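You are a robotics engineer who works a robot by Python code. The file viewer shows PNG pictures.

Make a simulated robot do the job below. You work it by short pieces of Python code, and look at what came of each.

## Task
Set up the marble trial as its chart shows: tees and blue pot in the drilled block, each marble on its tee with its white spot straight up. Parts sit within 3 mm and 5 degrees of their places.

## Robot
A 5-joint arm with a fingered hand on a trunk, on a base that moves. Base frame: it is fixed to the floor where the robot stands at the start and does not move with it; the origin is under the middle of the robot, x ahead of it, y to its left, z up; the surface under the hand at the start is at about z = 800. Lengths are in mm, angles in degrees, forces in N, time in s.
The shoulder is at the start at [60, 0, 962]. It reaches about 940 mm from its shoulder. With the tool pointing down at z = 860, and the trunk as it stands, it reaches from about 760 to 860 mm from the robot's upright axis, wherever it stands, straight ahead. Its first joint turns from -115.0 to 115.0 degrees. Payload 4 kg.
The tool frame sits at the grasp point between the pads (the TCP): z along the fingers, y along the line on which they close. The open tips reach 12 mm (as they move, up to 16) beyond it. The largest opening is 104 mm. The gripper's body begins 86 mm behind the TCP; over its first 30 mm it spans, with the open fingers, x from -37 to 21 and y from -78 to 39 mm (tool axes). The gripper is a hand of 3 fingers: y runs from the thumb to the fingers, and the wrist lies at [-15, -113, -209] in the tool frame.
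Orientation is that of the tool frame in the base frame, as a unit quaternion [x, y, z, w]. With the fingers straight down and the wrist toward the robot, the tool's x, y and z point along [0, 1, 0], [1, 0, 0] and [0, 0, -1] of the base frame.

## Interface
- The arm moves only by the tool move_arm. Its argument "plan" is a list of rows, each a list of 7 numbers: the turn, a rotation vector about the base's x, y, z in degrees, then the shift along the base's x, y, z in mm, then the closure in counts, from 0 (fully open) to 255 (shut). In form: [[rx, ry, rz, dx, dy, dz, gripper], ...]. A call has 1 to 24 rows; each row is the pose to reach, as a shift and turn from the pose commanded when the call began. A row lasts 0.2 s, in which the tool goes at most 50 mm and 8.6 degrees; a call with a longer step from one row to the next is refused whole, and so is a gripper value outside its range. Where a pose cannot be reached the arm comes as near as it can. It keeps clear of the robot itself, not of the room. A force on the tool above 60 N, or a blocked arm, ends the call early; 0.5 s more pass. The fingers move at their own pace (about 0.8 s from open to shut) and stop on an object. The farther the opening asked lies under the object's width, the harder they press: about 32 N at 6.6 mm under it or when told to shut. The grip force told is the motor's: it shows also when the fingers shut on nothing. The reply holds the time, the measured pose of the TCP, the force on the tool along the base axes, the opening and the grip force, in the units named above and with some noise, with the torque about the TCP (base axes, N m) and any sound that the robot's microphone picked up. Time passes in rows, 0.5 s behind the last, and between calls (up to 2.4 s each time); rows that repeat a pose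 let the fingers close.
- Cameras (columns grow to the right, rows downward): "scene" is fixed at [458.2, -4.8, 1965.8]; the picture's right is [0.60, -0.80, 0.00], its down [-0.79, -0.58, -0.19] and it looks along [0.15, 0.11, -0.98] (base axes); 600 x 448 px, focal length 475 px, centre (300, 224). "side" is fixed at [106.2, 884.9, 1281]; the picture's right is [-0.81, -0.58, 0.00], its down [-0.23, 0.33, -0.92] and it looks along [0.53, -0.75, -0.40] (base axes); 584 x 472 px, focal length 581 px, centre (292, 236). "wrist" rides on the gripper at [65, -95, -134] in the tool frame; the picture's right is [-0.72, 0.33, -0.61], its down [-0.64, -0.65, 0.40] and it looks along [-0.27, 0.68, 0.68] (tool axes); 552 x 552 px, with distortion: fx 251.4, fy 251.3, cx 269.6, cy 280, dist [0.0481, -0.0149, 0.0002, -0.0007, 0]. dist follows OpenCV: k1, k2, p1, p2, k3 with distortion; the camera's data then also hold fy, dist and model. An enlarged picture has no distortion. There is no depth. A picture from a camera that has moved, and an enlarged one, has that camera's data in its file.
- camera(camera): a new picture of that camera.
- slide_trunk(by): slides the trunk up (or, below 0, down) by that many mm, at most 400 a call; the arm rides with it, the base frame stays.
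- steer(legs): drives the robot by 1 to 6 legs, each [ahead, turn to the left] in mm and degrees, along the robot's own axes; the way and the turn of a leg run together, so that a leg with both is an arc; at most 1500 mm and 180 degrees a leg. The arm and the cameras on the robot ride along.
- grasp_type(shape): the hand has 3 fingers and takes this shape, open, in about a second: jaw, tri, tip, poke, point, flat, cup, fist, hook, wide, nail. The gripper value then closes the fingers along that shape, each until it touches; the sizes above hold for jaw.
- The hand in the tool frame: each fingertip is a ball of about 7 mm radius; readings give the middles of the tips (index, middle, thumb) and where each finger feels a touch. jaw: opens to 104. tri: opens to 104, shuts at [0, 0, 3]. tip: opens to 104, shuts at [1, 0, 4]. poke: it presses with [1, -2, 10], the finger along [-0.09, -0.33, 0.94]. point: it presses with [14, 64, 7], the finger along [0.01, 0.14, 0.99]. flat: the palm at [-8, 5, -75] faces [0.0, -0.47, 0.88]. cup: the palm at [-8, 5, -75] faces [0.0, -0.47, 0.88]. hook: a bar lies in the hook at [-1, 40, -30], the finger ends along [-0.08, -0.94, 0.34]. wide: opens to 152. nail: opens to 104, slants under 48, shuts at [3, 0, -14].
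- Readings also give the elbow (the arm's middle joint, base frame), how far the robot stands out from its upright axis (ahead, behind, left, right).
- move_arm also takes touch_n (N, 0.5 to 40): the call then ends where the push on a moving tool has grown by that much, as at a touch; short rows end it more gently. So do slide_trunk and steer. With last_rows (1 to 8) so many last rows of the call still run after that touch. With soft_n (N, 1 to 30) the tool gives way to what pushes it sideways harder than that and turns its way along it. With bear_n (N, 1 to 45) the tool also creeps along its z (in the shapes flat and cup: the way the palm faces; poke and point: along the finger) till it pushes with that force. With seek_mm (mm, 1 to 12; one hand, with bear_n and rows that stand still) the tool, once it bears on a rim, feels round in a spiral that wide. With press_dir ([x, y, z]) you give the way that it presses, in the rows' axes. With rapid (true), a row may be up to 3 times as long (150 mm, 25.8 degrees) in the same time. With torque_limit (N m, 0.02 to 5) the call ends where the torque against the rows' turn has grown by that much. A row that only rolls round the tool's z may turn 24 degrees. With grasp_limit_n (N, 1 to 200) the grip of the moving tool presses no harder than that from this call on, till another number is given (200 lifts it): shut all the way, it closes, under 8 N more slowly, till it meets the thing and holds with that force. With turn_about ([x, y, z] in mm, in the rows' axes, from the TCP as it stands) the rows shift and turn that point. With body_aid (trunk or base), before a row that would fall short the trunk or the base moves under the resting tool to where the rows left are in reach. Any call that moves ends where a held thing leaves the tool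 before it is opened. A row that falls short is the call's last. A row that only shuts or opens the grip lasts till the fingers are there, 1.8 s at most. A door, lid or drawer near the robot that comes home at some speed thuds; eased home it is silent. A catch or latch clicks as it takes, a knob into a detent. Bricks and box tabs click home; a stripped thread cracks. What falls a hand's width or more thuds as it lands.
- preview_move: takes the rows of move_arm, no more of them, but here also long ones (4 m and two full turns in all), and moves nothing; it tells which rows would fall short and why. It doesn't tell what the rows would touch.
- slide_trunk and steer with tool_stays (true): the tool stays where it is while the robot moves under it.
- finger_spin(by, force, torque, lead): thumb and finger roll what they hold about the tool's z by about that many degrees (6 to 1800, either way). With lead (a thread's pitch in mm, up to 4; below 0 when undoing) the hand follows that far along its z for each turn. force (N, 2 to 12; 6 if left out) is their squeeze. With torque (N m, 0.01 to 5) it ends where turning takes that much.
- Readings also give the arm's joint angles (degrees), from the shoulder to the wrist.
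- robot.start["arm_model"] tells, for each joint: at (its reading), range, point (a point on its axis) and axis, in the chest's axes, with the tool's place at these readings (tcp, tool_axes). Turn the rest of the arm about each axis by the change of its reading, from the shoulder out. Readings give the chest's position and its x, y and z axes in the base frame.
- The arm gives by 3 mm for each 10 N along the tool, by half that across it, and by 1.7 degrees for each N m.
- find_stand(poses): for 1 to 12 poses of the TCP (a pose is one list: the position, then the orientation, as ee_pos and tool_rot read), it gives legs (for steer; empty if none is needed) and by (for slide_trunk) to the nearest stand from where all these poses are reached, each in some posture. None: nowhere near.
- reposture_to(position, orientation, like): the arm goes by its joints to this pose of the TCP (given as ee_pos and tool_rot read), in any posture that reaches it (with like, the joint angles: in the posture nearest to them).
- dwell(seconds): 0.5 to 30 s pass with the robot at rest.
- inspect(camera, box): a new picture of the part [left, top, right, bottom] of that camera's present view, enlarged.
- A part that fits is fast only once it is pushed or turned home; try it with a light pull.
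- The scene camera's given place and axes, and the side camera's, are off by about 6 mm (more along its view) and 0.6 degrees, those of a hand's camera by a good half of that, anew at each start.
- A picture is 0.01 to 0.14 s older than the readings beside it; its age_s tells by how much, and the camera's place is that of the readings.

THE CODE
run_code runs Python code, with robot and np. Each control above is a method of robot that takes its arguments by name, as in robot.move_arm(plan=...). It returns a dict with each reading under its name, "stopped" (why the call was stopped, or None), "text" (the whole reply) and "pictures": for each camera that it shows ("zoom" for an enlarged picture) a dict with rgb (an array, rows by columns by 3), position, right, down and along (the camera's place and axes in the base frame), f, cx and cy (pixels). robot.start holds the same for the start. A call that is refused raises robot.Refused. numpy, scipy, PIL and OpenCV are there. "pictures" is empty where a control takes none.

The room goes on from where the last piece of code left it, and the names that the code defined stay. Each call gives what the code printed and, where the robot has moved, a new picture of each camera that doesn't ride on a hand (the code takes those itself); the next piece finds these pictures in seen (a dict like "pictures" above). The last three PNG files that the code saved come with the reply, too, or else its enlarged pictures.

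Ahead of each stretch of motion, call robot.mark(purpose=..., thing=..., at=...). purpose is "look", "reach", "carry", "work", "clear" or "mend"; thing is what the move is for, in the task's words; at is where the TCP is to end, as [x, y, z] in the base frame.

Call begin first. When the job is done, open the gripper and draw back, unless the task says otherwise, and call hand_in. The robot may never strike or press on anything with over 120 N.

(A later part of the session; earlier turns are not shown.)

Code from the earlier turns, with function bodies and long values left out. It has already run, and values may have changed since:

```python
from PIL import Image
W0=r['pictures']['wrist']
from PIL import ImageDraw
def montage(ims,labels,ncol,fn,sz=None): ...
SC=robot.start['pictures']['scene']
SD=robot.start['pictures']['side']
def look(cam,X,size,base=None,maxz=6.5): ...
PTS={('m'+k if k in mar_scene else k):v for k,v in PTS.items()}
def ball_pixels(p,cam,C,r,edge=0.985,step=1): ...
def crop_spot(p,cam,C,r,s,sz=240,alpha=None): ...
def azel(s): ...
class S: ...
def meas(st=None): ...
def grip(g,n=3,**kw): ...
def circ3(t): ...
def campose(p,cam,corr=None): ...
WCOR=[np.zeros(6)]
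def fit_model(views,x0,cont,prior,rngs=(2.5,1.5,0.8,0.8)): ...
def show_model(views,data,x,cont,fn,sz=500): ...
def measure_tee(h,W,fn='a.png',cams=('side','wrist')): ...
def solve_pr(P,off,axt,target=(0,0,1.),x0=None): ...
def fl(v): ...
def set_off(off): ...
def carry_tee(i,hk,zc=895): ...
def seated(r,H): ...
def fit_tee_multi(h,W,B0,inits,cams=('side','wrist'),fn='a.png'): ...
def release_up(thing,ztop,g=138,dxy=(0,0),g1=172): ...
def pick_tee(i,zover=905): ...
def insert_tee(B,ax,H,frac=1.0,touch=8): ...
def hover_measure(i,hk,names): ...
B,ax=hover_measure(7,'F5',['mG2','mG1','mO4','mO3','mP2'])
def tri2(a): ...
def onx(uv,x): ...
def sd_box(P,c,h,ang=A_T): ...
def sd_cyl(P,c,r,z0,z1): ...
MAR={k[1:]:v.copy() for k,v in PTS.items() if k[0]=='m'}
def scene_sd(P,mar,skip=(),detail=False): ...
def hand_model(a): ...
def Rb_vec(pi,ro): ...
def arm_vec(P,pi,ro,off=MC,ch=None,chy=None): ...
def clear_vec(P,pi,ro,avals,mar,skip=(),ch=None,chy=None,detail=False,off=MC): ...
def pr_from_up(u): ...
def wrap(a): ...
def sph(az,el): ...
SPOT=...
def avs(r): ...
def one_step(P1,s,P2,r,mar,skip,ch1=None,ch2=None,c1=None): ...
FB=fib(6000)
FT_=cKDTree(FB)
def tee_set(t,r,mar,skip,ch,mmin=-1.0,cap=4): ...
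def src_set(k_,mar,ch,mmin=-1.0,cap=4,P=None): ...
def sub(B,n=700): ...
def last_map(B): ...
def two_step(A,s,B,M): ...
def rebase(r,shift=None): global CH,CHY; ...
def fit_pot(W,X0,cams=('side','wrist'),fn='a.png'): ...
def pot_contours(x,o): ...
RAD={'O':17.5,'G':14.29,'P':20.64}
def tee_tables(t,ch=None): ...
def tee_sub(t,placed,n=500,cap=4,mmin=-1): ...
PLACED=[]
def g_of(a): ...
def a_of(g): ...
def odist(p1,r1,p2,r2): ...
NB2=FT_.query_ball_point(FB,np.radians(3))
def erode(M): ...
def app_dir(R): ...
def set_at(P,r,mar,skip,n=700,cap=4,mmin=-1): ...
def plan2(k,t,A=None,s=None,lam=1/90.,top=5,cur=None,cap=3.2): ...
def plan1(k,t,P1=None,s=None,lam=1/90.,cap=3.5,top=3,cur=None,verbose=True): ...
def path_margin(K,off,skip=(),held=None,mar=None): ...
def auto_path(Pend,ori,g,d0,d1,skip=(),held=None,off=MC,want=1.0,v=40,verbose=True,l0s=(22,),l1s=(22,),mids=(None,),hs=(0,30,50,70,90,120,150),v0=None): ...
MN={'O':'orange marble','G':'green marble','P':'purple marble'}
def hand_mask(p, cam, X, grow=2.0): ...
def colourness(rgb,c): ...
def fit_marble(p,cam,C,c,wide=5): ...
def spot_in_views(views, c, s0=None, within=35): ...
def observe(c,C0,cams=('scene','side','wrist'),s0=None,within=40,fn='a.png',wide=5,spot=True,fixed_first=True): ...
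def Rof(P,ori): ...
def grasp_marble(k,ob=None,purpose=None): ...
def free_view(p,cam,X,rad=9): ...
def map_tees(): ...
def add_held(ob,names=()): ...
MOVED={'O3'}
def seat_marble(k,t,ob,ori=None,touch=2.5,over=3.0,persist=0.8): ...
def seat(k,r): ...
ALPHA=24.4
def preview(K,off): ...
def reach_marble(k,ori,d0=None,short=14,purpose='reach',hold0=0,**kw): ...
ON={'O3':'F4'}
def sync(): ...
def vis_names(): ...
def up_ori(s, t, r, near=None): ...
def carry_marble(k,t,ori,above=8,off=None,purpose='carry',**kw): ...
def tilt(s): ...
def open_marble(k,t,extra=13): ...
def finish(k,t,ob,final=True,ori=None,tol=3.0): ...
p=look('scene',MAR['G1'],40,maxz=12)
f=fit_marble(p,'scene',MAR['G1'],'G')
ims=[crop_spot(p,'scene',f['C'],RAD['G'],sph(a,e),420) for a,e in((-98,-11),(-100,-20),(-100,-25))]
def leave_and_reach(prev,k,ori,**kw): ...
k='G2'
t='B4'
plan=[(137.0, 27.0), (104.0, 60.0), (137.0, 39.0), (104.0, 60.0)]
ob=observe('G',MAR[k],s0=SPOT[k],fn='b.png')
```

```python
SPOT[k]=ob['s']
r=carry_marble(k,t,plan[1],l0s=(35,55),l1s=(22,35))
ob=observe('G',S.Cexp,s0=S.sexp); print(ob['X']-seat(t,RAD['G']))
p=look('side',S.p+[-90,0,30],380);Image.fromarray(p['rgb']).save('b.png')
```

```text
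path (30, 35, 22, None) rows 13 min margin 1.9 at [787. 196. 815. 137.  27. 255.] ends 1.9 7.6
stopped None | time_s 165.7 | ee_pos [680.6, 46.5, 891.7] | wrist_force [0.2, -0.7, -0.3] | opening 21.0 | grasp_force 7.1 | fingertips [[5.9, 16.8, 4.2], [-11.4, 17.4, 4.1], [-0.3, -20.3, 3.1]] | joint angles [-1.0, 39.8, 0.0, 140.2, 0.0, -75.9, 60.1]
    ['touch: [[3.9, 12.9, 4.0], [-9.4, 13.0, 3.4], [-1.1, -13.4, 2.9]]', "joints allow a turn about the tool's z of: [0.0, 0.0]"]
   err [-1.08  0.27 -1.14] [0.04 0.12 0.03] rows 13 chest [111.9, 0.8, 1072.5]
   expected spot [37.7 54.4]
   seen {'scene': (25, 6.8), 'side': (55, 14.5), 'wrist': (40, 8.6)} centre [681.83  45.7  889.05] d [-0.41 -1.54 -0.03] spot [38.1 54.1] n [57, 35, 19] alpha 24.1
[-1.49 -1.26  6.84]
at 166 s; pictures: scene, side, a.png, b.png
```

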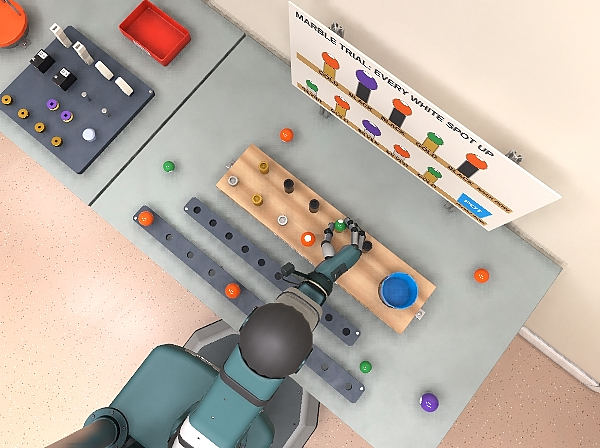

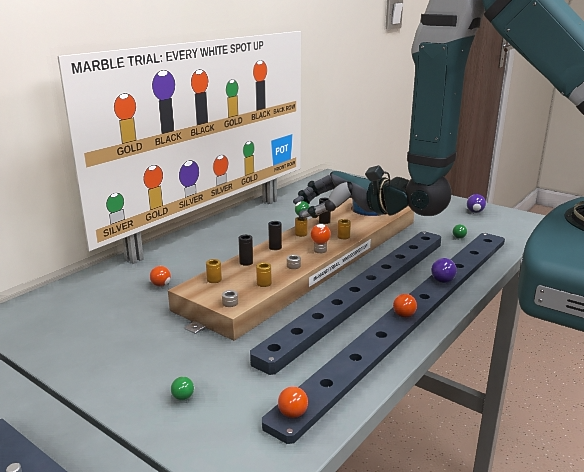

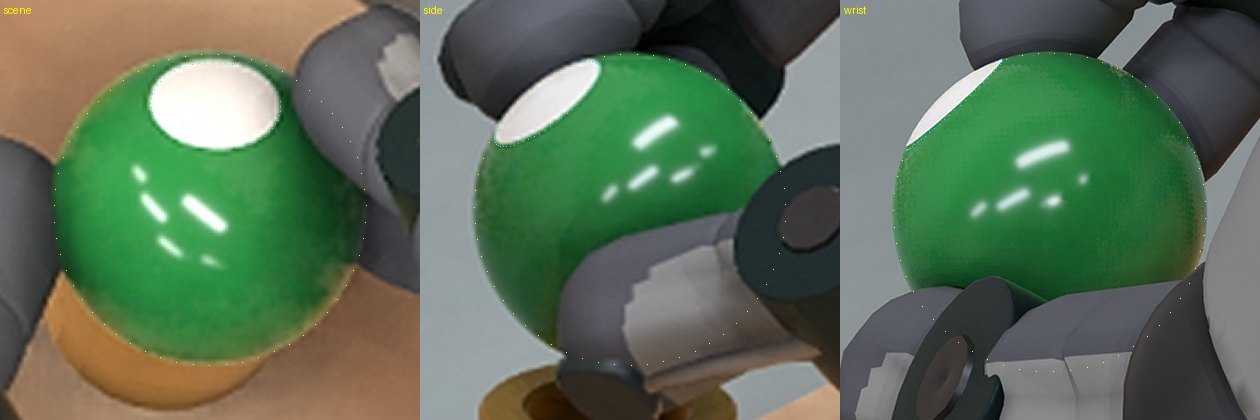

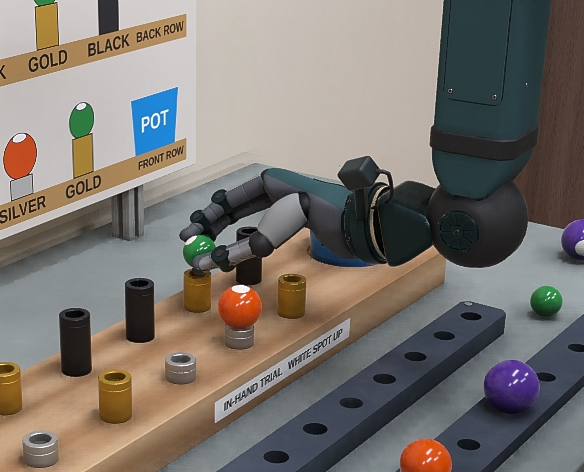

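```python
o3,ok=finish(k,t,ob,final=False)
if ok: r1=plan1(k,t,top=5)
```

```text
stopped stopped in row 4: the force on the tool changed by as much as was asked; the commanded pose now lies on the row's line, as far along as the tool got | time_s 167.2 | ee_pos [682.3, 46.8, 884.5] | wrist_force [0.8, 0.7, 1.0] | opening 21.0 | grasp_force 6.7 | fingertips [[5.9, 16.8, 4.2], [-11.4, 17.4, 4.1], [0.6, -20.4, 3.1]] | joint angles [-1.1, 41.4, 0.0, 139.4, 0.0, -76.7, 60.1]
    ['touch: [[4.0, 13.5, 4.3], [-8.9, 12.6, 3.3], [-0.3, -14.0, 3.2]]', "joints allow a turn about the tool's z of: [0.0, 0.0]", "stopped in row 4: the force on the tool changed by as much as was asked; the commanded pose now lies on the row's line, as far along as the tool got"]
   err [0. 0. 0.] [0. 0. 0.] rows 4 chest [111.9, 0.7, 1072.5]
   centre by reading - seat [ 0.21 -0.95 -0.36]
   seen {'scene': (30, 10.2), 'side': (51, 13.6), 'wrist': (51, 16.9)} centre [683.22  47.14 882.41] d [-0.31  1.13  0.56] spot [35.3 52.5] n [56, 34, 17] alpha 24.3
   seated offset [-0.1   0.18  0.19] tilt 37.5
   opening 40.2 force [0.4, -0.5, -0.4]
   seen {'scene': (59, 24.4), 'side': (59, 15.2), 'wrist': (54, 17.2)} centre [683.49  46.98 882.31] d [0.18 0.02 0.09] spot [35.  52.4] n [54, 34, 16] alpha 24.1
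   released offset [0.18 0.02 0.09] tilt 37.6
   one step ((137.0, 39.0), (103.4, 59.3), 1.8, 1.8, 78)
   one step ((140.0, 36.0), (106.2, 56.5), 1.7, 1.8, 83)
   one step ((143.0, 33.0), (109.0, 53.7), 1.6, 1.8, 87)
   one step ((140.0, 39.0), (106.3, 59.5), 1.3, 2.5, 81)
   one step ((146.0, 30.0), (111.8, 51.0), 1.4, 1.9, 92)
at 168 s; pictures: scene, side, b.png, a.png
```

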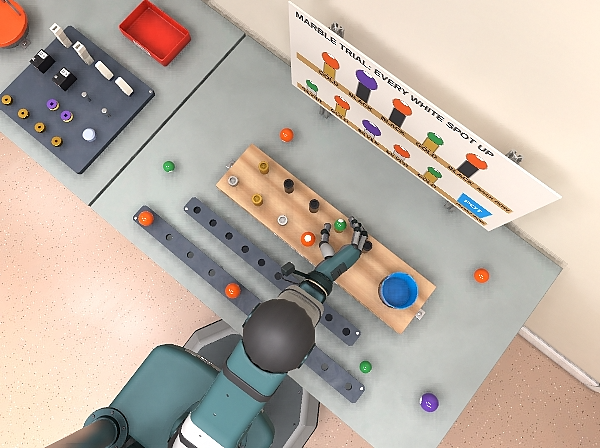

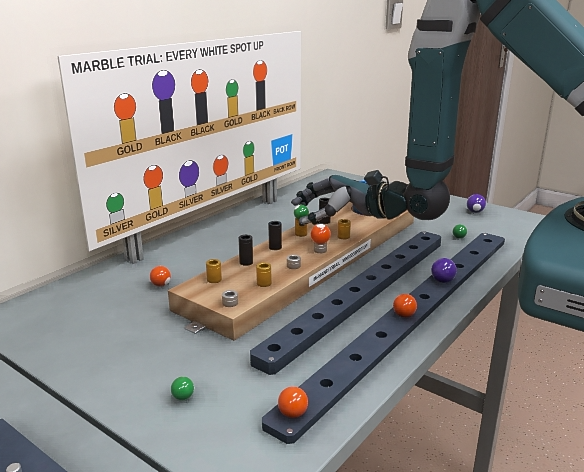

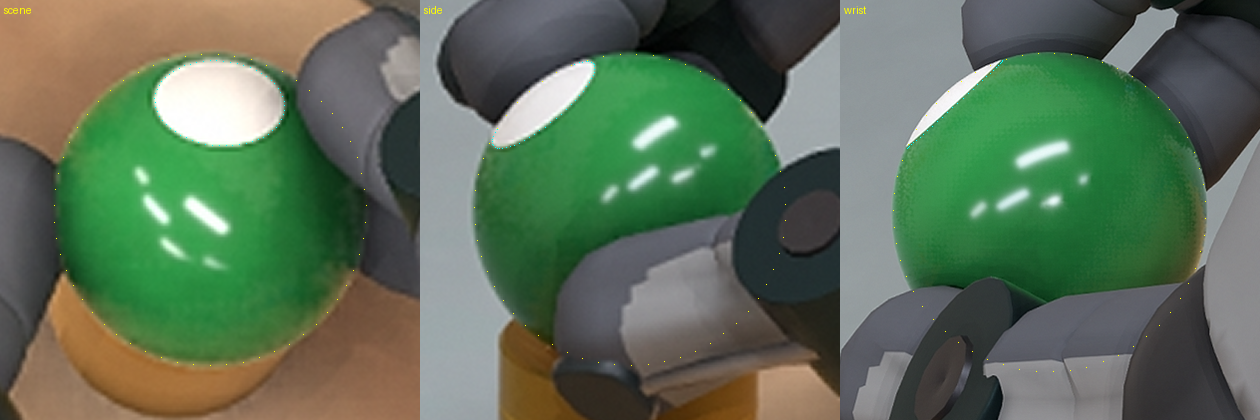

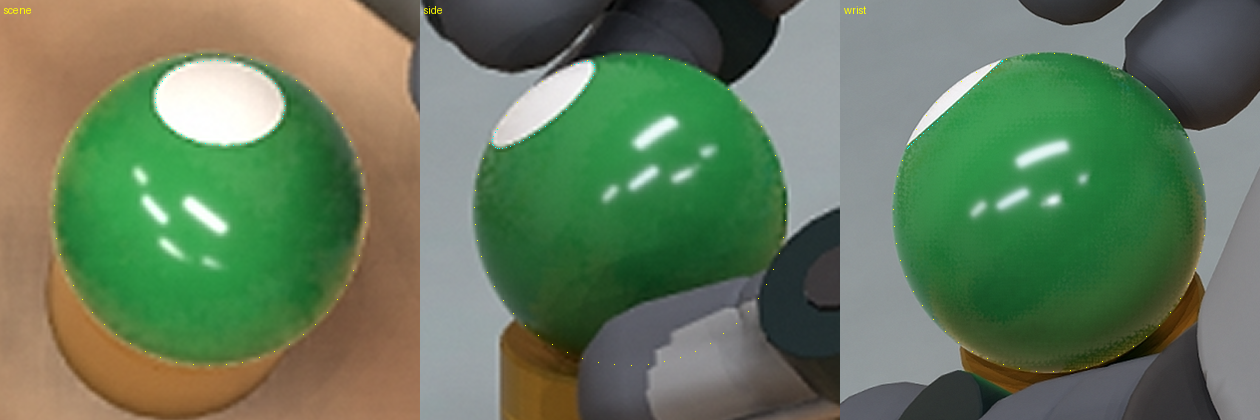

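```python
def regrip_and_turn(k,t,ori,near,short=14,l0s=(10,22,32,45)):
    c=k[0];r=RAD[c]
    reach_marble(k,ori,d0=app_dir(S.R),short=short,l0s=l0s,l1s=(4,10,22),mids=(None,12,-12),hs=(0,20,40,60),v0=2)
    ob=observe(c,MAR[k],s0=SPOT[k],fn='b.png',wide=4); dw=ob['F']['wrist']['C']-MAR[k]; print('   wrist delta',dw)
    assert np.linalg.norm(dw)<3.5 and ob['F']['wrist']['n']>25
    if ob['ns']>20: SPOT[k]=ob['s']
    r_=grasp_marble(k,ob); assert r_['grasp_force']>3.5 and abs(r_['opening']-(2*r-6))<4 and len(r_.get('touch',[]))==3
    ob=observe(c,MAR[k],s0=SPOT[k],fn='b.png',wide=4)
    if ob['ns']>20: print('   turned by',np.degrees(np.arccos(ob['s']@SPOT[k])).round(1)); SPOT[k]=ob['s']
    o=up_ori(SPOT[k],t,r,near=near); m=clear_vec(seat(t,r),*o,avs(r),MAR,(k,),detail=True); print('   final',np.round(o,1),m[0],m[3])
    assert m[0][0]>-1
    carry_marble(k,t,o,purpose='work',l0s=(12,18,26,38),l1s=(4,10,18),mids=(None,12,-12),hs=(0,20,40))
    ob=observe(c,S.Cexp,s0=S.sexp); print('   hover offset',ob['X']-seat(t,r),'tilt',tilt(ob['s'])); return ob
ob=regrip_and_turn(k,t,(138.,38.),(104,59))
```

```text
path (0, 10, 4, None) rows 10 min margin 2.1 at [685.  47. 881. 104.  60. 156.] ends 2.1 8.2
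stopped None | time_s 170.7 | ee_pos [682.2, 45.5, 899.6] | wrist_force [-0.2, -0.5, -0.1] | opening 40.1 | grasp_force 0.1 | fingertips [[5.5, 26.8, 4.9], [-11.9, 27.9, 3.5], [-0.2, -28.6, 3.2]] | joint angles [-1.3, 21.3, 0.0, 128.6, 0.0, -12.0, 38.2]
    ["joints allow a turn about the tool's z of: [0.0, 0.0]"]
   err [ 0.12  0.79 -0.32] [ 0.14  0.02 -0.14] rows 10 chest [112.0, 0.8, 1072.5]
   seen {'scene': (38, 13.8), 'side': (40, 13.2), 'wrist': (43, 13.9)} centre [683.49  46.99 882.24] d [0.18 0.03 0.02] spot [34.6 52. ] n [54, 33, 47] alpha 24.2
   wrist delta [-0.21  1.35 -0.46]
   residual [0.07 0.58 0.11] in tool [ 0.54 -0.21  0.13] force [-0.2, -0.3, 0.4]
stopped None | time_s 172.8 | ee_pos [683.1, 49.5, 886.0] | wrist_force [-0.9, 0.6, 1.2] | opening 20.7 | grasp_force 5.2 | fingertips [[5.3, 15.8, 4.9], [-11.6, 17.7, 4.9], [0.3, -21.1, 2.9]] | joint angles [-1.8, 23.5, 0.0, 128.5, 0.0, -14.2, 38.1]
    ['mean force: [-0.08, -0.06, 0.34]', 'touch: [[3.0, 12.4, 3.7], [-8.9, 12.2, 3.9], [-0.7, -14.6, 3.3]]', "joints allow a turn about the tool's z of: [0.0, 0.0]"]
   seen {'scene': (26, 5.0), 'side': (28, 8.1), 'wrist': (38, 11.4)} centre [681.65  47.38 882.86] d [-1.66  0.42  0.64] spot [35.9 52.1] n [57, 34, 45] alpha 24.3
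   turned by 0.8
   final [104.1  59. ] [1.89] [('joint', array([7.01])), ('B5', 8, 8.7), ('B4', 2, 4.4)]
   path (0, 12, 4, None) rows 10 min margin 1.0 at [683.  48. 883. 138.  38. 255.] ends 1.0 7.6
stopped None | time_s 175.4 | ee_pos [681.7, 47.5, 892.9] | wrist_force [-0.1, 0.1, -0.5] | opening 20.1 | grasp_force 6.7 | fingertips [[6.3, 16.6, 4.4], [-11.6, 17.7, 4.9], [0.4, -19.2, 3.5]] | joint angles [-1.0, 39.7, 0.0, 140.1, 0.0, -75.7, 59.0]
    ['touch: [[4.1, 12.0, 3.9], [-9.5, 12.8, 3.6], [-1.1, -13.7, 2.8]]', "joints allow a turn about the tool's z of: [0.0, 0.0]"]
   err [0.02 1.24 0.05] [ 0.01 -0.07  0.04] rows 10 chest [111.9, 0.7, 1072.5]
   expected spot [-177.2   89.9]
   seen {'scene': (36, 11.8), 'side': (51, 15.5), 'wrist': (46, 13.3)} centre [682.36  45.13 889.5 ] d [-0.98 -3.07 -0.77] spot [148.9  88.8] n [66, 38, 46] alpha 24.2
   hover offset [-0.96 -1.83  7.28] tilt 1.2
at 175 s; pictures: scene, side, b.png, a.png
```

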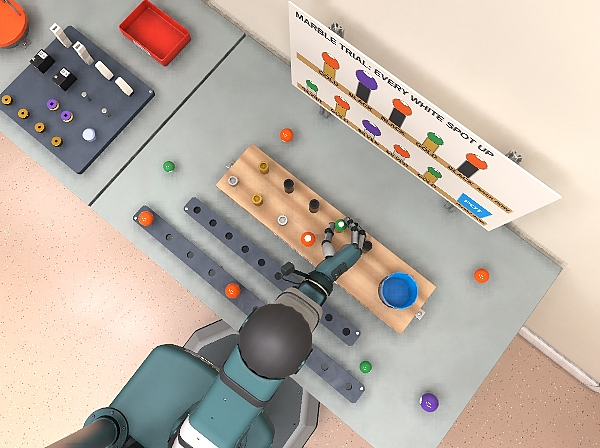

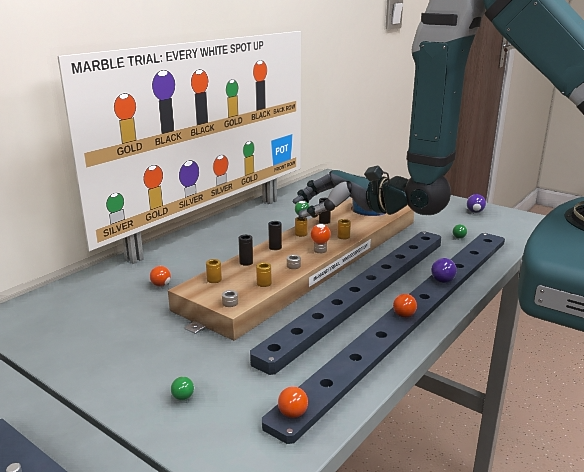

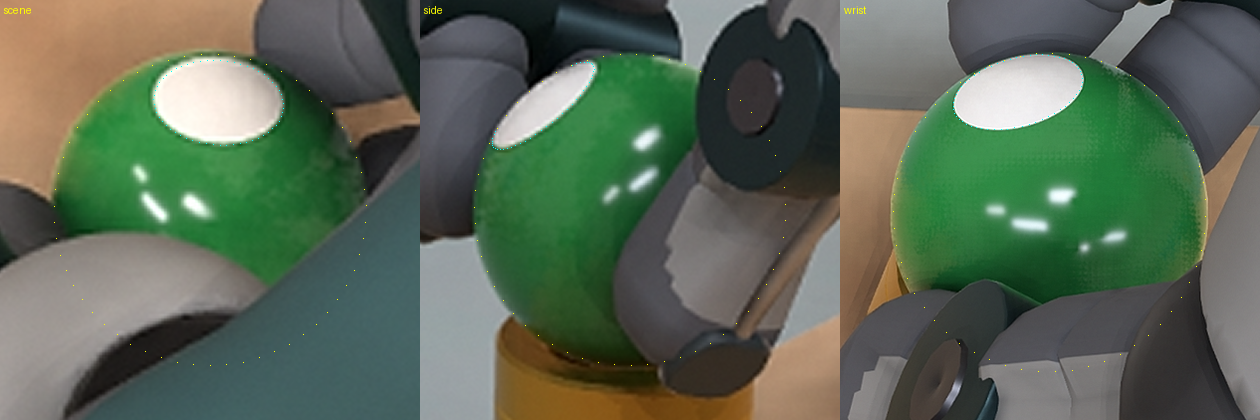

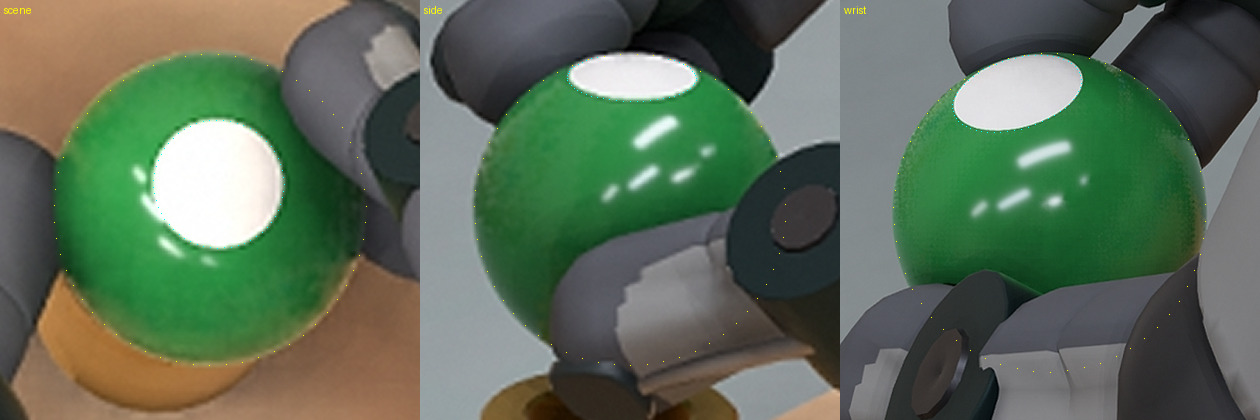

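```python
o3,ok=finish(k,t,ob)
if ok:
    PLACED.append(t)
    for k_,t_ in (('O4','B5'),('O4','B3'),('O4','F2'),('P2','F3'),('G1','F5')):
        print(k_,t_); plan1(k_,t_,top=1); plan2(k_,t_,top=2)
```

```text
trim to [105.1  59.7] margin [2.24]
stopped stopped in row 4: the force on the tool changed by as much as was asked; the commanded pose now lies on the row's line, as far along as the tool got | time_s 176.8 | ee_pos [681.8, 48.8, 884.8] | wrist_force [-0.3, -0.1, 1.4] | opening 19.9 | grasp_force 6.7 | fingertips [[6.0, 16.0, 4.0], [-11.6, 17.7, 4.9], [1.4, -19.2, 2.7]] | joint angles [-1.2, 40.6, 0.0, 139.5, 0.0, -75.2, 59.5]
    ['touch: [[4.4, 13.2, 4.0], [-9.9, 12.6, 3.3], [0.1, -14.7, 2.6]]', "joints allow a turn about the tool's z of: [0.0, 0.0]", "stopped in row 4: the force on the tool changed by as much as was asked; the commanded pose now lies on the row's line, as far along as the tool got"]
   err [0. 0. 0.] [0. 0. 0.] rows 4 chest [111.9, 0.7, 1072.4]
   centre by reading - seat [-0.92 -0.5  -0.85]
   seen {'scene': (38, 13.2), 'side': (42, 8.4), 'wrist': (42, 9.2)} centre [683.21  46.95 882.26] d [0.81 0.49 0.9 ] spot [ 5.4 88.2] n [68, 36, 44] alpha 24.2
   seated offset [-0.11 -0.01  0.05] tilt 1.8
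   opening 38.5 force [0.7, 0.0, 0.2]
   seen {'scene': (76, 32.2), 'side': (51, 10.8), 'wrist': (50, 13.4)} centre [683.38  46.94 882.24] d [ 0.06 -0.02  0.02] spot [-11.4  88. ] n [69, 36, 44] alpha 24.2
   released offset [ 0.06 -0.02  0.02] tilt 2.0
O4 B5
   one step ((161.0, 0.0), (51.6, -16.3), -1.9, -68.6, 192)
   [(149.0, -9.0), (98.0, -66.0), (158.0, 27.0), (95.0, 57.0)] m [3.2 3.2 3.1 3.2] mid spot [24.5 24.2] effort 275
   [(149.0, -9.0), (98.0, -66.0), (152.0, 39.0), (92.0, 69.0)] m [3.2 3.2 3.1 3.2] mid spot [24.5 24.2] effort 279
O4 B3
   one step ((161.0, 0.0), (51.6, -16.3), -1.9, -68.6, 192)
   [(149.0, -15.0), (98.0, -63.0), (158.0, 33.0), (98.0, 54.0)] m [2.6 2.5 2.5 3.2] mid spot [35.8 27.8] effort 269
   [(149.0, -15.0), (98.0, -63.0), (155.0, 36.0), (95.0, 60.0)] m [2.6 2.5 2.9 3.2] mid spot [35.8 27.8] effort 271
O4 F2
   one step ((161.0, 0.0), (51.6, -16.3), -1.9, -84.6, 192)
   [(152.0, 0.0), (104.0, -57.0), (161.0, 24.0), (95.0, 54.0)] m [2.6 2.7 2.6 2.6] mid spot [58.  20.1] effort 262
   [(149.0, -12.0), (104.0, -57.0), (155.0, 39.0), (92.0, 60.0)] m [3.  2.7 2.5 3.2] mid spot [48.  22.9] effort 262
P2 F3
   one step ((116.0, -72.0), (217.3, -105.7), 2.0, 2.0, 239)
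   [(107.0, 60.0), (167.0, 15.0), (125.0, 18.0), (161.0, -6.0)] m [3.2 3.2 3.2 3.2] mid spot [-149.5   51.9] effort 139
   [(107.0, 60.0), (167.0, 15.0), (125.0, 21.0), (161.0, -3.0)] m [3.2 3.2 3.2 3.2] mid spot [-149.5   51.9] effort 139
G1 F5
   one step ((218.0, 147.0), (97.5, 85.8), -0.6, -2.7, 278)
   [(239.0, 126.0), (134.0, 45.0), (161.0, 6.0), (134.0, 27.0)] m [0.  0.3 0.  1.7] mid spot [31.8 61. ] effort 249
   [(239.0, 126.0), (137.0, 42.0), (161.0, 3.0), (131.0, 27.0)] m [0.  1.3 0.1 0. ] mid spot [33.9 57.3] effort 252
at 178 s; pictures: scene, side, b.png, a.png
```

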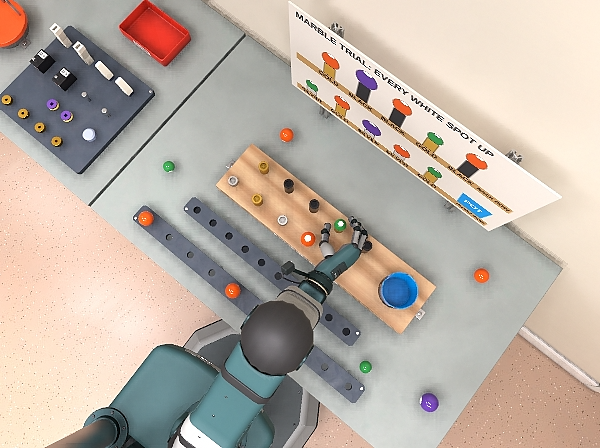

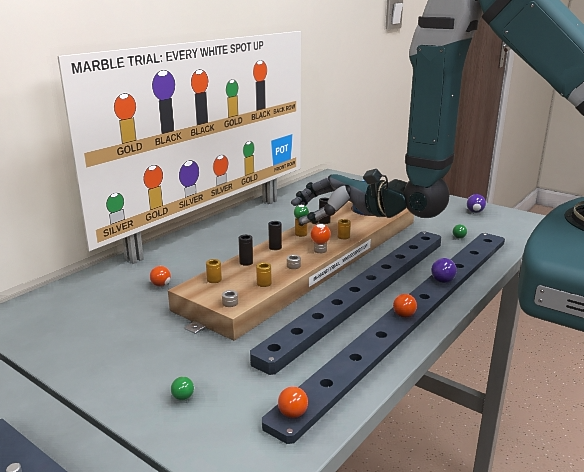

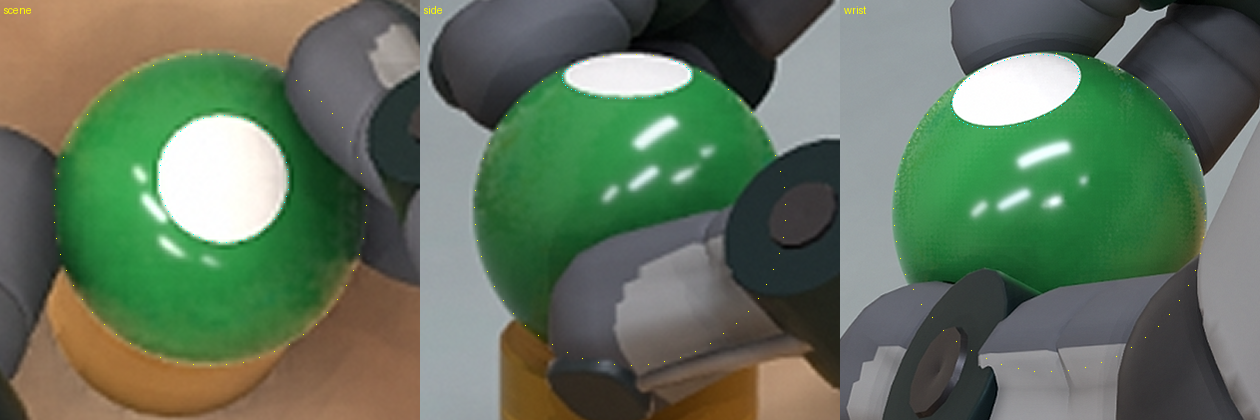

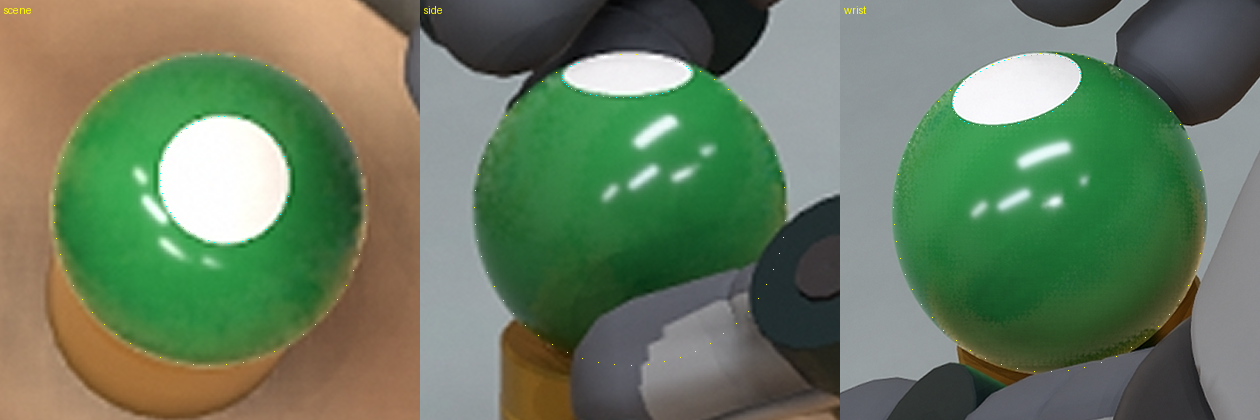

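```python
def pick_and_carry(prev,k,t,o1,o2,within=40,**kw):
    c=k[0];r=RAD[c]
    ob=leave_and_reach(prev,k,o1,**kw); dw=ob['F']['wrist']['C']-MAR[k]
    assert np.linalg.norm(dw)<3.5 and ob['F']['wrist']['n']>25
    if ob['ns']>20: SPOT[k]=ob['s']
    r_=grasp_marble(k,ob); assert r_['grasp_force']>3.5 and abs(r_['opening']-(2*r-6))<4 and len(r_.get('touch',[]))==3
    ob=observe(c,MAR[k],s0=SPOT[k],fn='b.png',wide=4)
    if ob['ns']>20: print('   turned by',np.degrees(np.arccos(ob['s']@SPOT[k])).round(1)); SPOT[k]=ob['s']
    if callable(o2): o2=o2()
    carry_marble(k,t,o2,l0s=(35,55),l1s=(22,35))
    ob=observe(c,S.Cexp,s0=S.sexp,within=within); print('   hover offset',ob['X']-seat(t,r)); return ob
k='O4';t='B5'
ob=pick_and_carry('G2',k,t,(149.,-9.),(99.,-65.),within=75)
```

```text
path (30, 40, 22, None) rows 16 min margin 3.6 at [671.  29. 913. 106.  57. 141.] ends 4.1 8.2
stopped None | time_s 181.4 | ee_pos [802.8, -294.9, 836.9] | wrist_force [-0.3, -0.5, 0.5] | opening 45.5 | grasp_force 0.0 | fingertips [[5.9, 30.4, 4.3], [-10.5, 31.4, 3.6], [0.0, -31.6, 2.7]] | joint angles [25.8, 54.7, 0.0, 71.7, 0.0, 22.6, -9.0]
    ["joints allow a turn about the tool's z of: [0.0, 0.0]"]
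   err [ 2.05 -1.04  1.97] [-0.09 -0.05  0.04] rows 16 chest [112.0, 0.6, 1072.5]
   seen {'scene': (0, 0.0), 'side': (80, 30.4), 'wrist': (88, 35.1)} centre [ 798.73 -296.51  817.55] d [ 0.22 -0.4  -0.11] no spot
   wrist delta [-0.24 -0.49  0.23]
   residual [-0.88  0.59 -1.45] in tool [ 0.41 -0.85  1.53] force [0.0, -0.3, -0.1]
stopped None | time_s 183.7 | ee_pos [798.1, -293.8, 820.1] | wrist_force [-1.3, -0.2, 0.0] | opening 27.1 | grasp_force 5.1 | fingertips [[6.6, 20.0, 5.0], [-10.7, 21.4, 4.6], [-1.0, -24.5, 2.9]] | joint angles [25.9, 55.8, 0.0, 72.7, 0.0, 20.5, -9.1]
    ['mean force: [-0.14, -0.04, 0.21]', 'touch: [[5.5, 16.5, 4.0], [-8.4, 15.4, 2.9], [-1.4, -19.0, 3.3]]', "joints allow a turn about the tool's z of: [0.0, 0.0]"]
   seen {'scene': (0, 0.0), 'side': (66, 29.4), 'wrist': (61, 30.0)} centre [ 796.43 -296.16  817.43] d [-2.08 -0.05 -0.23] no spot
   path (0, 35, 22, None) rows 17 min margin 1.2 at [ 727. -138.  900.  119.  -42.  255.] ends 3.1 5.4
stopped None | time_s 187.5 | ee_pos [678.3, -29.7, 910.1] | wrist_force [0.1, -0.3, -0.4] | opening 25.9 | grasp_force 6.6 | fingertips [[6.9, 19.7, 4.4], [-10.9, 19.7, 2.6], [-1.0, -24.5, 2.9]] | joint angles [0.3, 35.3, 0.0, 142.3, 0.0, -78.7, -65.0]
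    ['touch: [[4.9, 15.6, 3.9], [-8.3, 15.3, 3.1], [-0.6, -19.0, 3.5]]', "joints allow a turn about the tool's z of: [0.0, 0.0]"]
   err [ 0.68 -0.85  0.59] [ 0.01 -0.06 -0.01] rows 17 chest [112.0, 0.7, 1072.5]
   expected spot [23.6 23.8]
   seen {'scene': (65, 22.2), 'side': (26, 3.7), 'wrist': (62, 23.7)} centre [679.59 -31.94 910.18] d [-1.01 -0.06 -0.21] no spot
   hover offset [-0.32 -0.91  8.38]
at 188 s; pictures: scene, side, b.png, a.png
```

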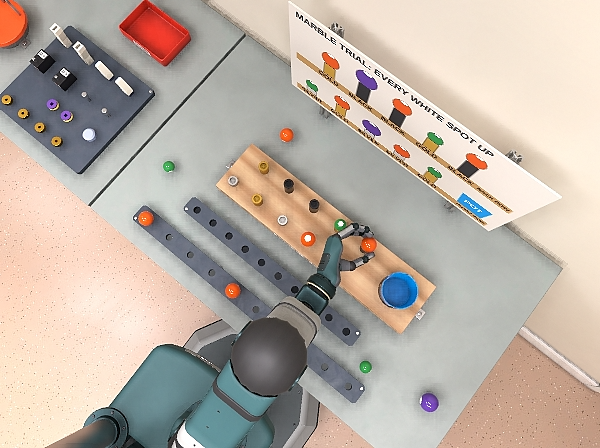

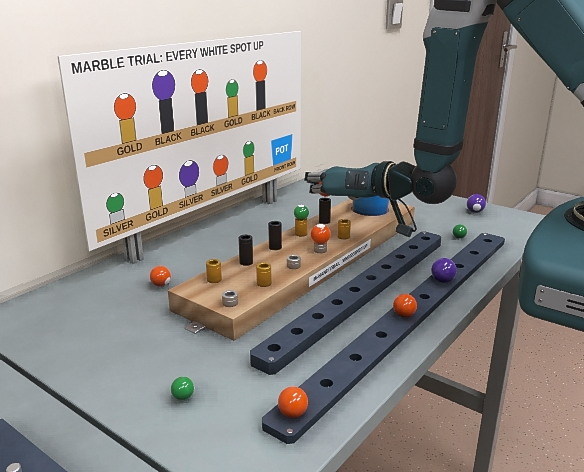

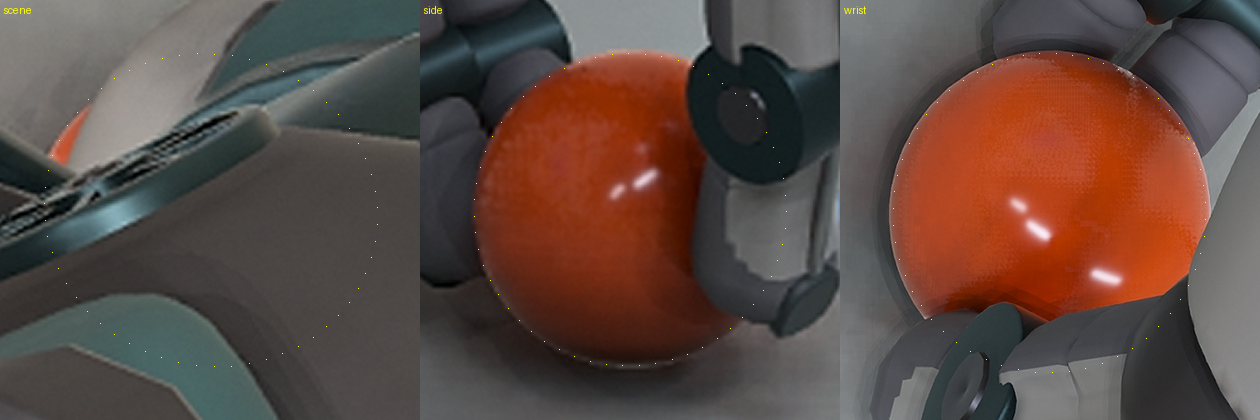

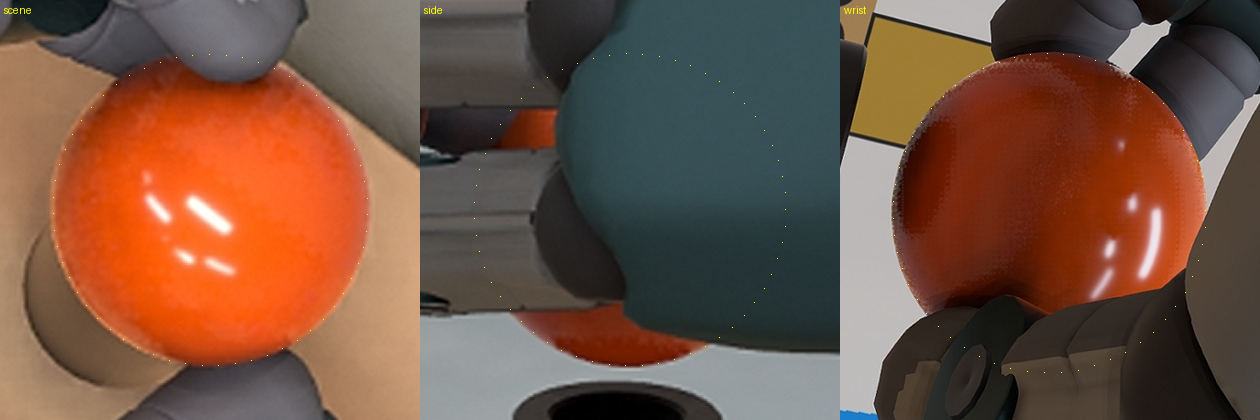

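```python
def colored_normals(p,cam,C,c,edge=0.985):
    n,rgb,d,rp=ball_pixels(p,cam,C,RAD[c],edge=edge); ok=colourness(rgb,c)>0.3; n=n[ok]
    return n[np.random.default_rng(0).choice(len(n),min(len(n),4000),replace=False)]
def exclude(cand,N): return cand[((cand@N.T)>np.cos(np.radians(ALPHA-2))).sum(1)<4]
cand=FB.copy(); C0=PTS['mO4']
for o in (campose(SC,'scene')[0],campose(SD,'side')[0],np.array(W0['position'])):
    v=(o-C0)/np.linalg.norm(o-C0); cand=cand[cand@v<np.cos(np.radians(106))]
print(len(cand))
Rn=meas()[1]@S.Rpick.T; cand=cand@Rn.T
for p,cam,C in ob['views']: cand=exclude(cand,colored_normals(p,cam,C,'O'))
print(len(cand)); c0=cand@Rn
import matplotlib; matplotlib.use('Agg'); import matplotlib.pyplot as plt
fig,ax=plt.subplots(1,2,figsize=(12,4))
for a,cc,ti in zip(ax,(c0,cand),('on table','now')):
    A_=np.array([azel(x) for x in cc]);a.plot(A_[:,0],A_[:,1],'.');a.set_xlim(-180,180);a.set_ylim(-90,90);a.grid();a.set_title(ti)
plt.savefig('a.png');plt.close()
```

```text
1224
506
Traceback (most recent call last):
  File "code68", line 13, in <module>
    import matplotlib; matplotlib.use('Agg'); import matplotlib.pyplot as plt
    ^^^^^^^^^^^^^^^^^
ModuleNotFoundError: No module named 'matplotlib'
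at 188 s; pictures: none, as the robot has not moved
```

```python
def plot_dirs(sets,fn='a.png'):
    I=Image.new('RGB',(740*len(sets),380),'white');d=ImageDraw.Draw(I)
    for j,cc in enumerate(sets):
        for az in range(-180,181,30): d.line((j*740+370+2*az,10,j*740+370+2*az,370),fill=(220,220,220));d.text((j*740+362+2*az,368),str(az),fill='black')
        for el in range(-90,91,30): d.line((j*740+10,190-2*el,j*740+730,190-2*el),fill=(220,220,220));d.text((j*740+12,180-2*el),str(el),fill='black')
        for x in cc:
            a,e=azel(x);d.ellipse((j*740+368+2*a,188-2*e,j*740+372+2*a,192-2*e),fill='blue')
    I.save(fn)
plot_dirs([c0,cand])
```

```text
at 188 s; pictures: a.png
```

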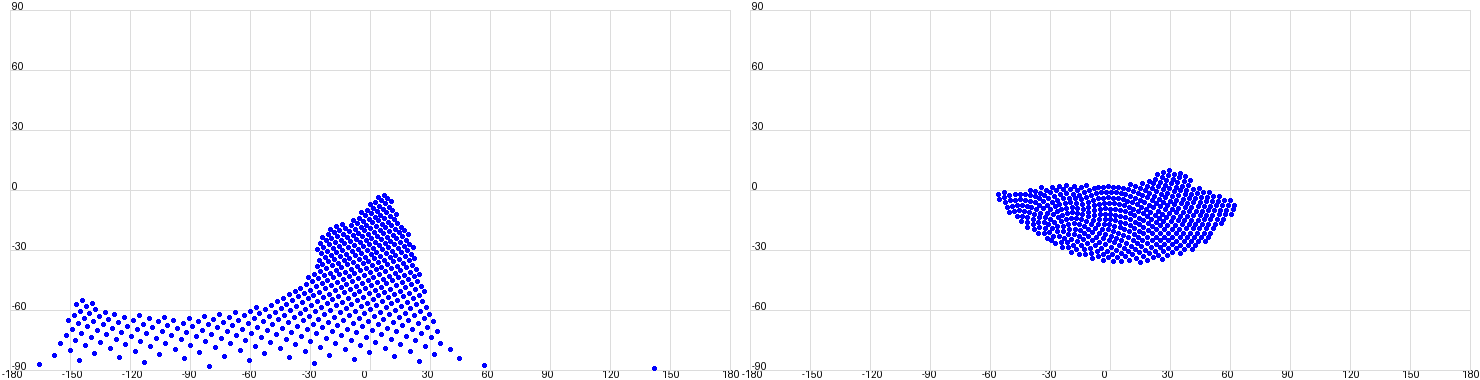

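```python
r=17.5;B=set_at(seat(t,r),r,MAR,(k,),900,4);M=last_map(B);M=np.array([M[n].max() for n in NB2])
pri=c0[c0[:,2]>-0.47]; print(len(pri),azel(pri.mean(0)/np.linalg.norm(pri.mean(0))))
st=pri@S.Rpick
mm=np.array([M[FT_.query(st@R.T)[1]] for R in B['R']]); sc=np.minimum(np.percentile(mm,20,axis=1),B['m'])
now=M[FT_.query(st@S.R.T)[1]];print('now',np.percentile(now,[10,20,50,80]),azel((st@S.R.T).mean(0)))
e=odist(B['pi'],B['ro'],S.pitch,S.roll)
for i in np.argsort(-(sc-e/90))[:8]: print(B['pi'][i],B['ro'][i],round(B['m'][i],1),np.percentile(mm[i],[10,20,50]),azel((st@B['R'][i].T).mean(0)),round(e[i]))
plot_dirs([FB[M>0],FB[M>2.5]])
```

```text
97 [  0.4 -18.9]
now [0.67 0.7  1.49 3.16] [44.4 -8.2]
218.0 135.0 4.0 [3.88 4.   4.  ] [-137.6  -25.3] 233
215.0 138.0 4.0 [3.47 4.   4.  ] [-138.1  -26. ] 234
218.0 138.0 4.0 [3.52 4.   4.  ] [-139.1  -24. ] 235
212.0 141.0 4.0 [3.28 4.   4.  ] [-138.7  -26.8] 235
215.0 141.0 4.0 [3.42 4.   4.  ] [-139.8  -24.7] 236
218.0 141.0 4.0 [3.52 4.   4.  ] [-140.7  -22.7] 238
215.0 144.0 4.0 [3.25 4.   4.  ] [-141.4  -23.6] 239
218.0 144.0 4.0 [3.23 4.   4.  ] [-142.3  -21.4] 241
at 188 s; pictures: a.png
```

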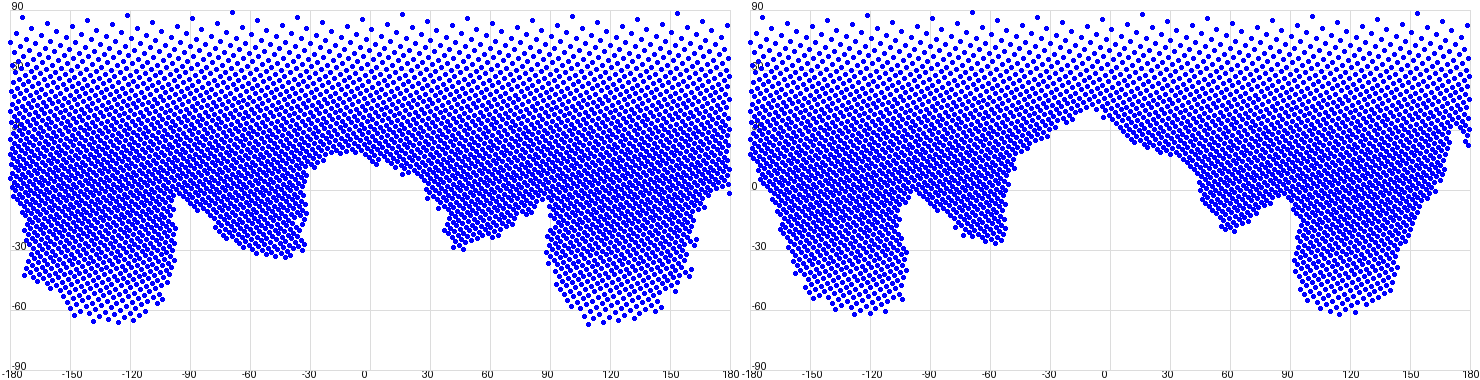

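```python
sc2=np.minimum(np.percentile(mm,35,axis=1),B['m']+0.5)
for i in np.argsort(-(sc2-e/40))[:10]: print(B['pi'][i],B['ro'][i],round(B['m'][i],1),np.percentile(mm[i],[10,20,50]),azel((st@B['R'][i].T).mean(0)),round(e[i]))
p=look('side',ob['X'],60,maxz=12);Image.fromarray(p['rgb']).save('a.png')
```

```text
98.0 -63.0 2.5 [0.67 0.93 1.49] [44.1 -6.1] 2
95.0 -66.0 2.5 [0.7  0.96 1.49] [44.2 -6.1] 4
95.0 -63.0 1.8 [0.7  0.96 1.49] [43.9 -4. ] 4
98.0 -60.0 1.8 [0.7  0.93 1.49] [43.7 -4.1] 5
101.0 -60.0 2.6 [0.52 0.7  1.49] [43.9 -6.2] 5
95.0 -69.0 3.3 [0.7  0.93 1.49] [44.3 -8.1] 6
101.0 -54.0 1.2 [0.7  0.93 1.49] [42.7 -2.2] 11
104.0 -57.0 2.7 [0.37 0.7  1.49] [43.6 -6.2] 9
98.0 -69.0 3.9 [0.7  0.7  1.33] [ 44.7 -10.2] 4
104.0 -54.0 2.0 [0.37 0.71 1.49] [42.8 -4.3] 12
at 188 s; pictures: a.png
```

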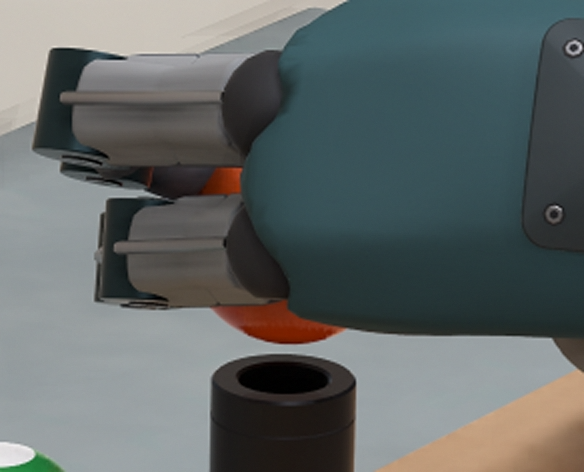

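```python
ob['s']=(st@meas()[1].T).mean(0);ob['s']/=np.linalg.norm(ob['s'])
o3,ok=finish(k,t,ob,final=False,ori=(98.5,-63.5))
print(azel(SPOT[k]))
p=look('side',MAR[k],60,maxz=12);p2=look('scene',MAR[k],50,maxz=12)
M_=Image.new('RGB',(1184,472));M_.paste(Image.fromarray(p['rgb']),(0,0));M_.paste(Image.fromarray(p2['rgb']),(584,0));M_.save('b.png')
```

```text
stopped stopped in row 4: the force on the tool changed by as much as was asked; the commanded pose now lies on the row's line, as far along as the tool got | time_s 188.9 | ee_pos [679.4, -27.9, 901.0] | wrist_force [-0.4, 0.3, 1.7] | opening 25.9 | grasp_force 7.0 | fingertips [[7.3, 19.7, 4.8], [-12.3, 20.9, 4.3], [-1.0, -24.5, 2.9]] | joint angles [0.3, 37.2, 0.0, 141.6, 0.0, -80.2, -63.3]
    ['touch: [[4.4, 15.4, 4.2], [-9.2, 16.0, 3.3], [-1.2, -19.6, 2.8]]', "joints allow a turn about the tool's z of: [0.0, 0.0]", "stopped in row 4: the force on the tool changed by as much as was asked; the commanded pose now lies on the row's line, as far along as the tool got"]
   err [0. 0. 0.] [0. 0. 0.] rows 4 chest [111.8, 0.7, 1072.5]
   centre by reading - seat [ 0.77  0.88 -0.77]
   seen {'scene': (78, 26.0), 'side': (20, 3.4), 'wrist': (42, 12.7)} centre [679.7  -30.77 903.66] d [-0.98 -0.63  2.64] no spot
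   seated offset [-0.21  0.26  1.86] tilt None
   NOT RELEASED
[-40. -20.]
at 189 s; pictures: scene, side, b.png
```

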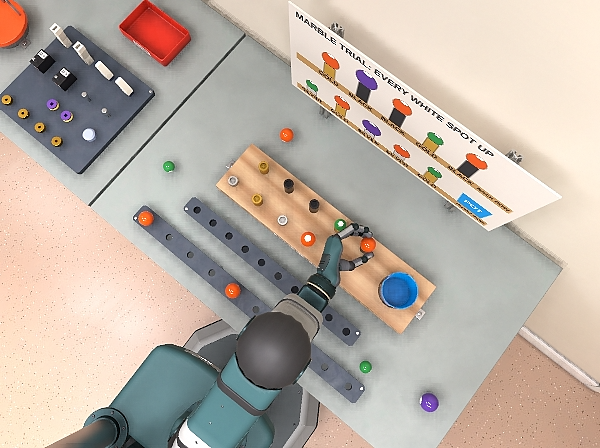

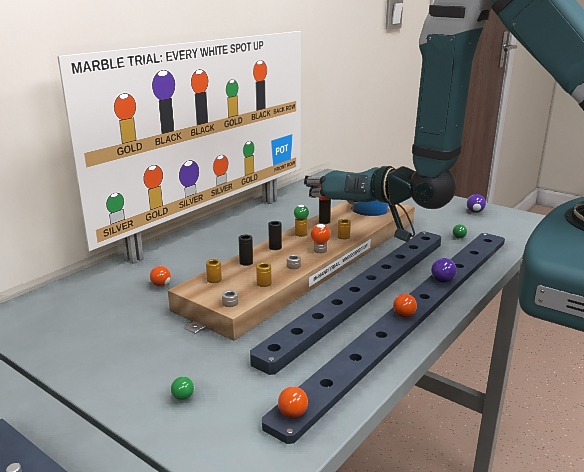

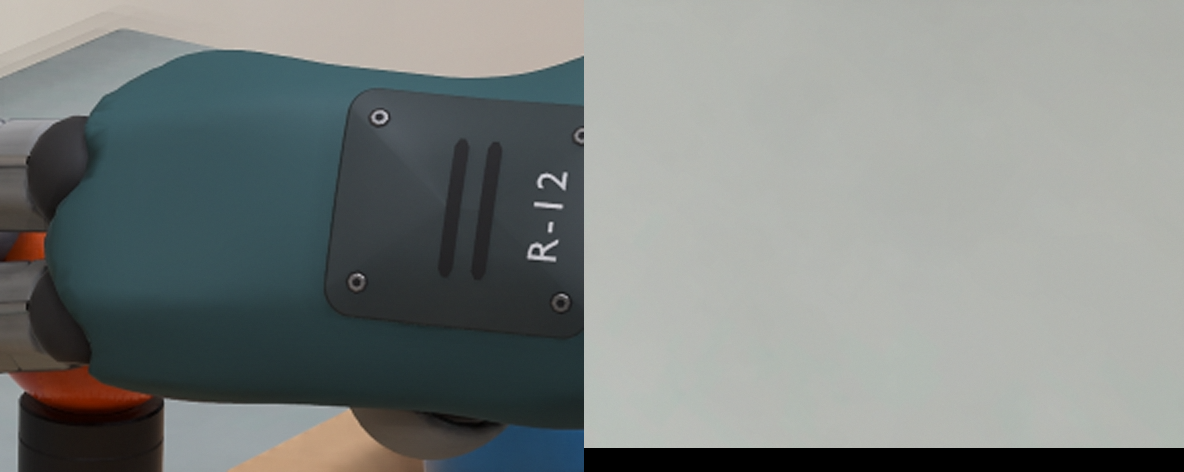

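```python
sx=ob['s'];open_marble(k,t); o3=observe('O',seat(t,17.5),s0=sx,within=70,wide=3); print(o3['X']-seat(t,17.5))
p=look('side',MAR[k],60,maxz=12);p2=look('scene',MAR[k],50,maxz=12)
M_=Image.new('RGB',(1184,472));M_.paste(Image.fromarray(p['rgb']),(0,0));M_.paste(Image.fromarray(p2['rgb']),(584,0));M_.save('b.png')
```

```text
opening 47.2 force [0.0, 0.4, -0.1]
   seen {'scene': (103, 48.1), 'side': (20, 3.6), 'wrist': (56, 16.9)} centre [679.76 -31.05 902.63] d [-0.15 -0.02  0.83] no spot
[-0.15 -0.02  0.83]
at 190 s; pictures: scene, side, a.png, b.png
```

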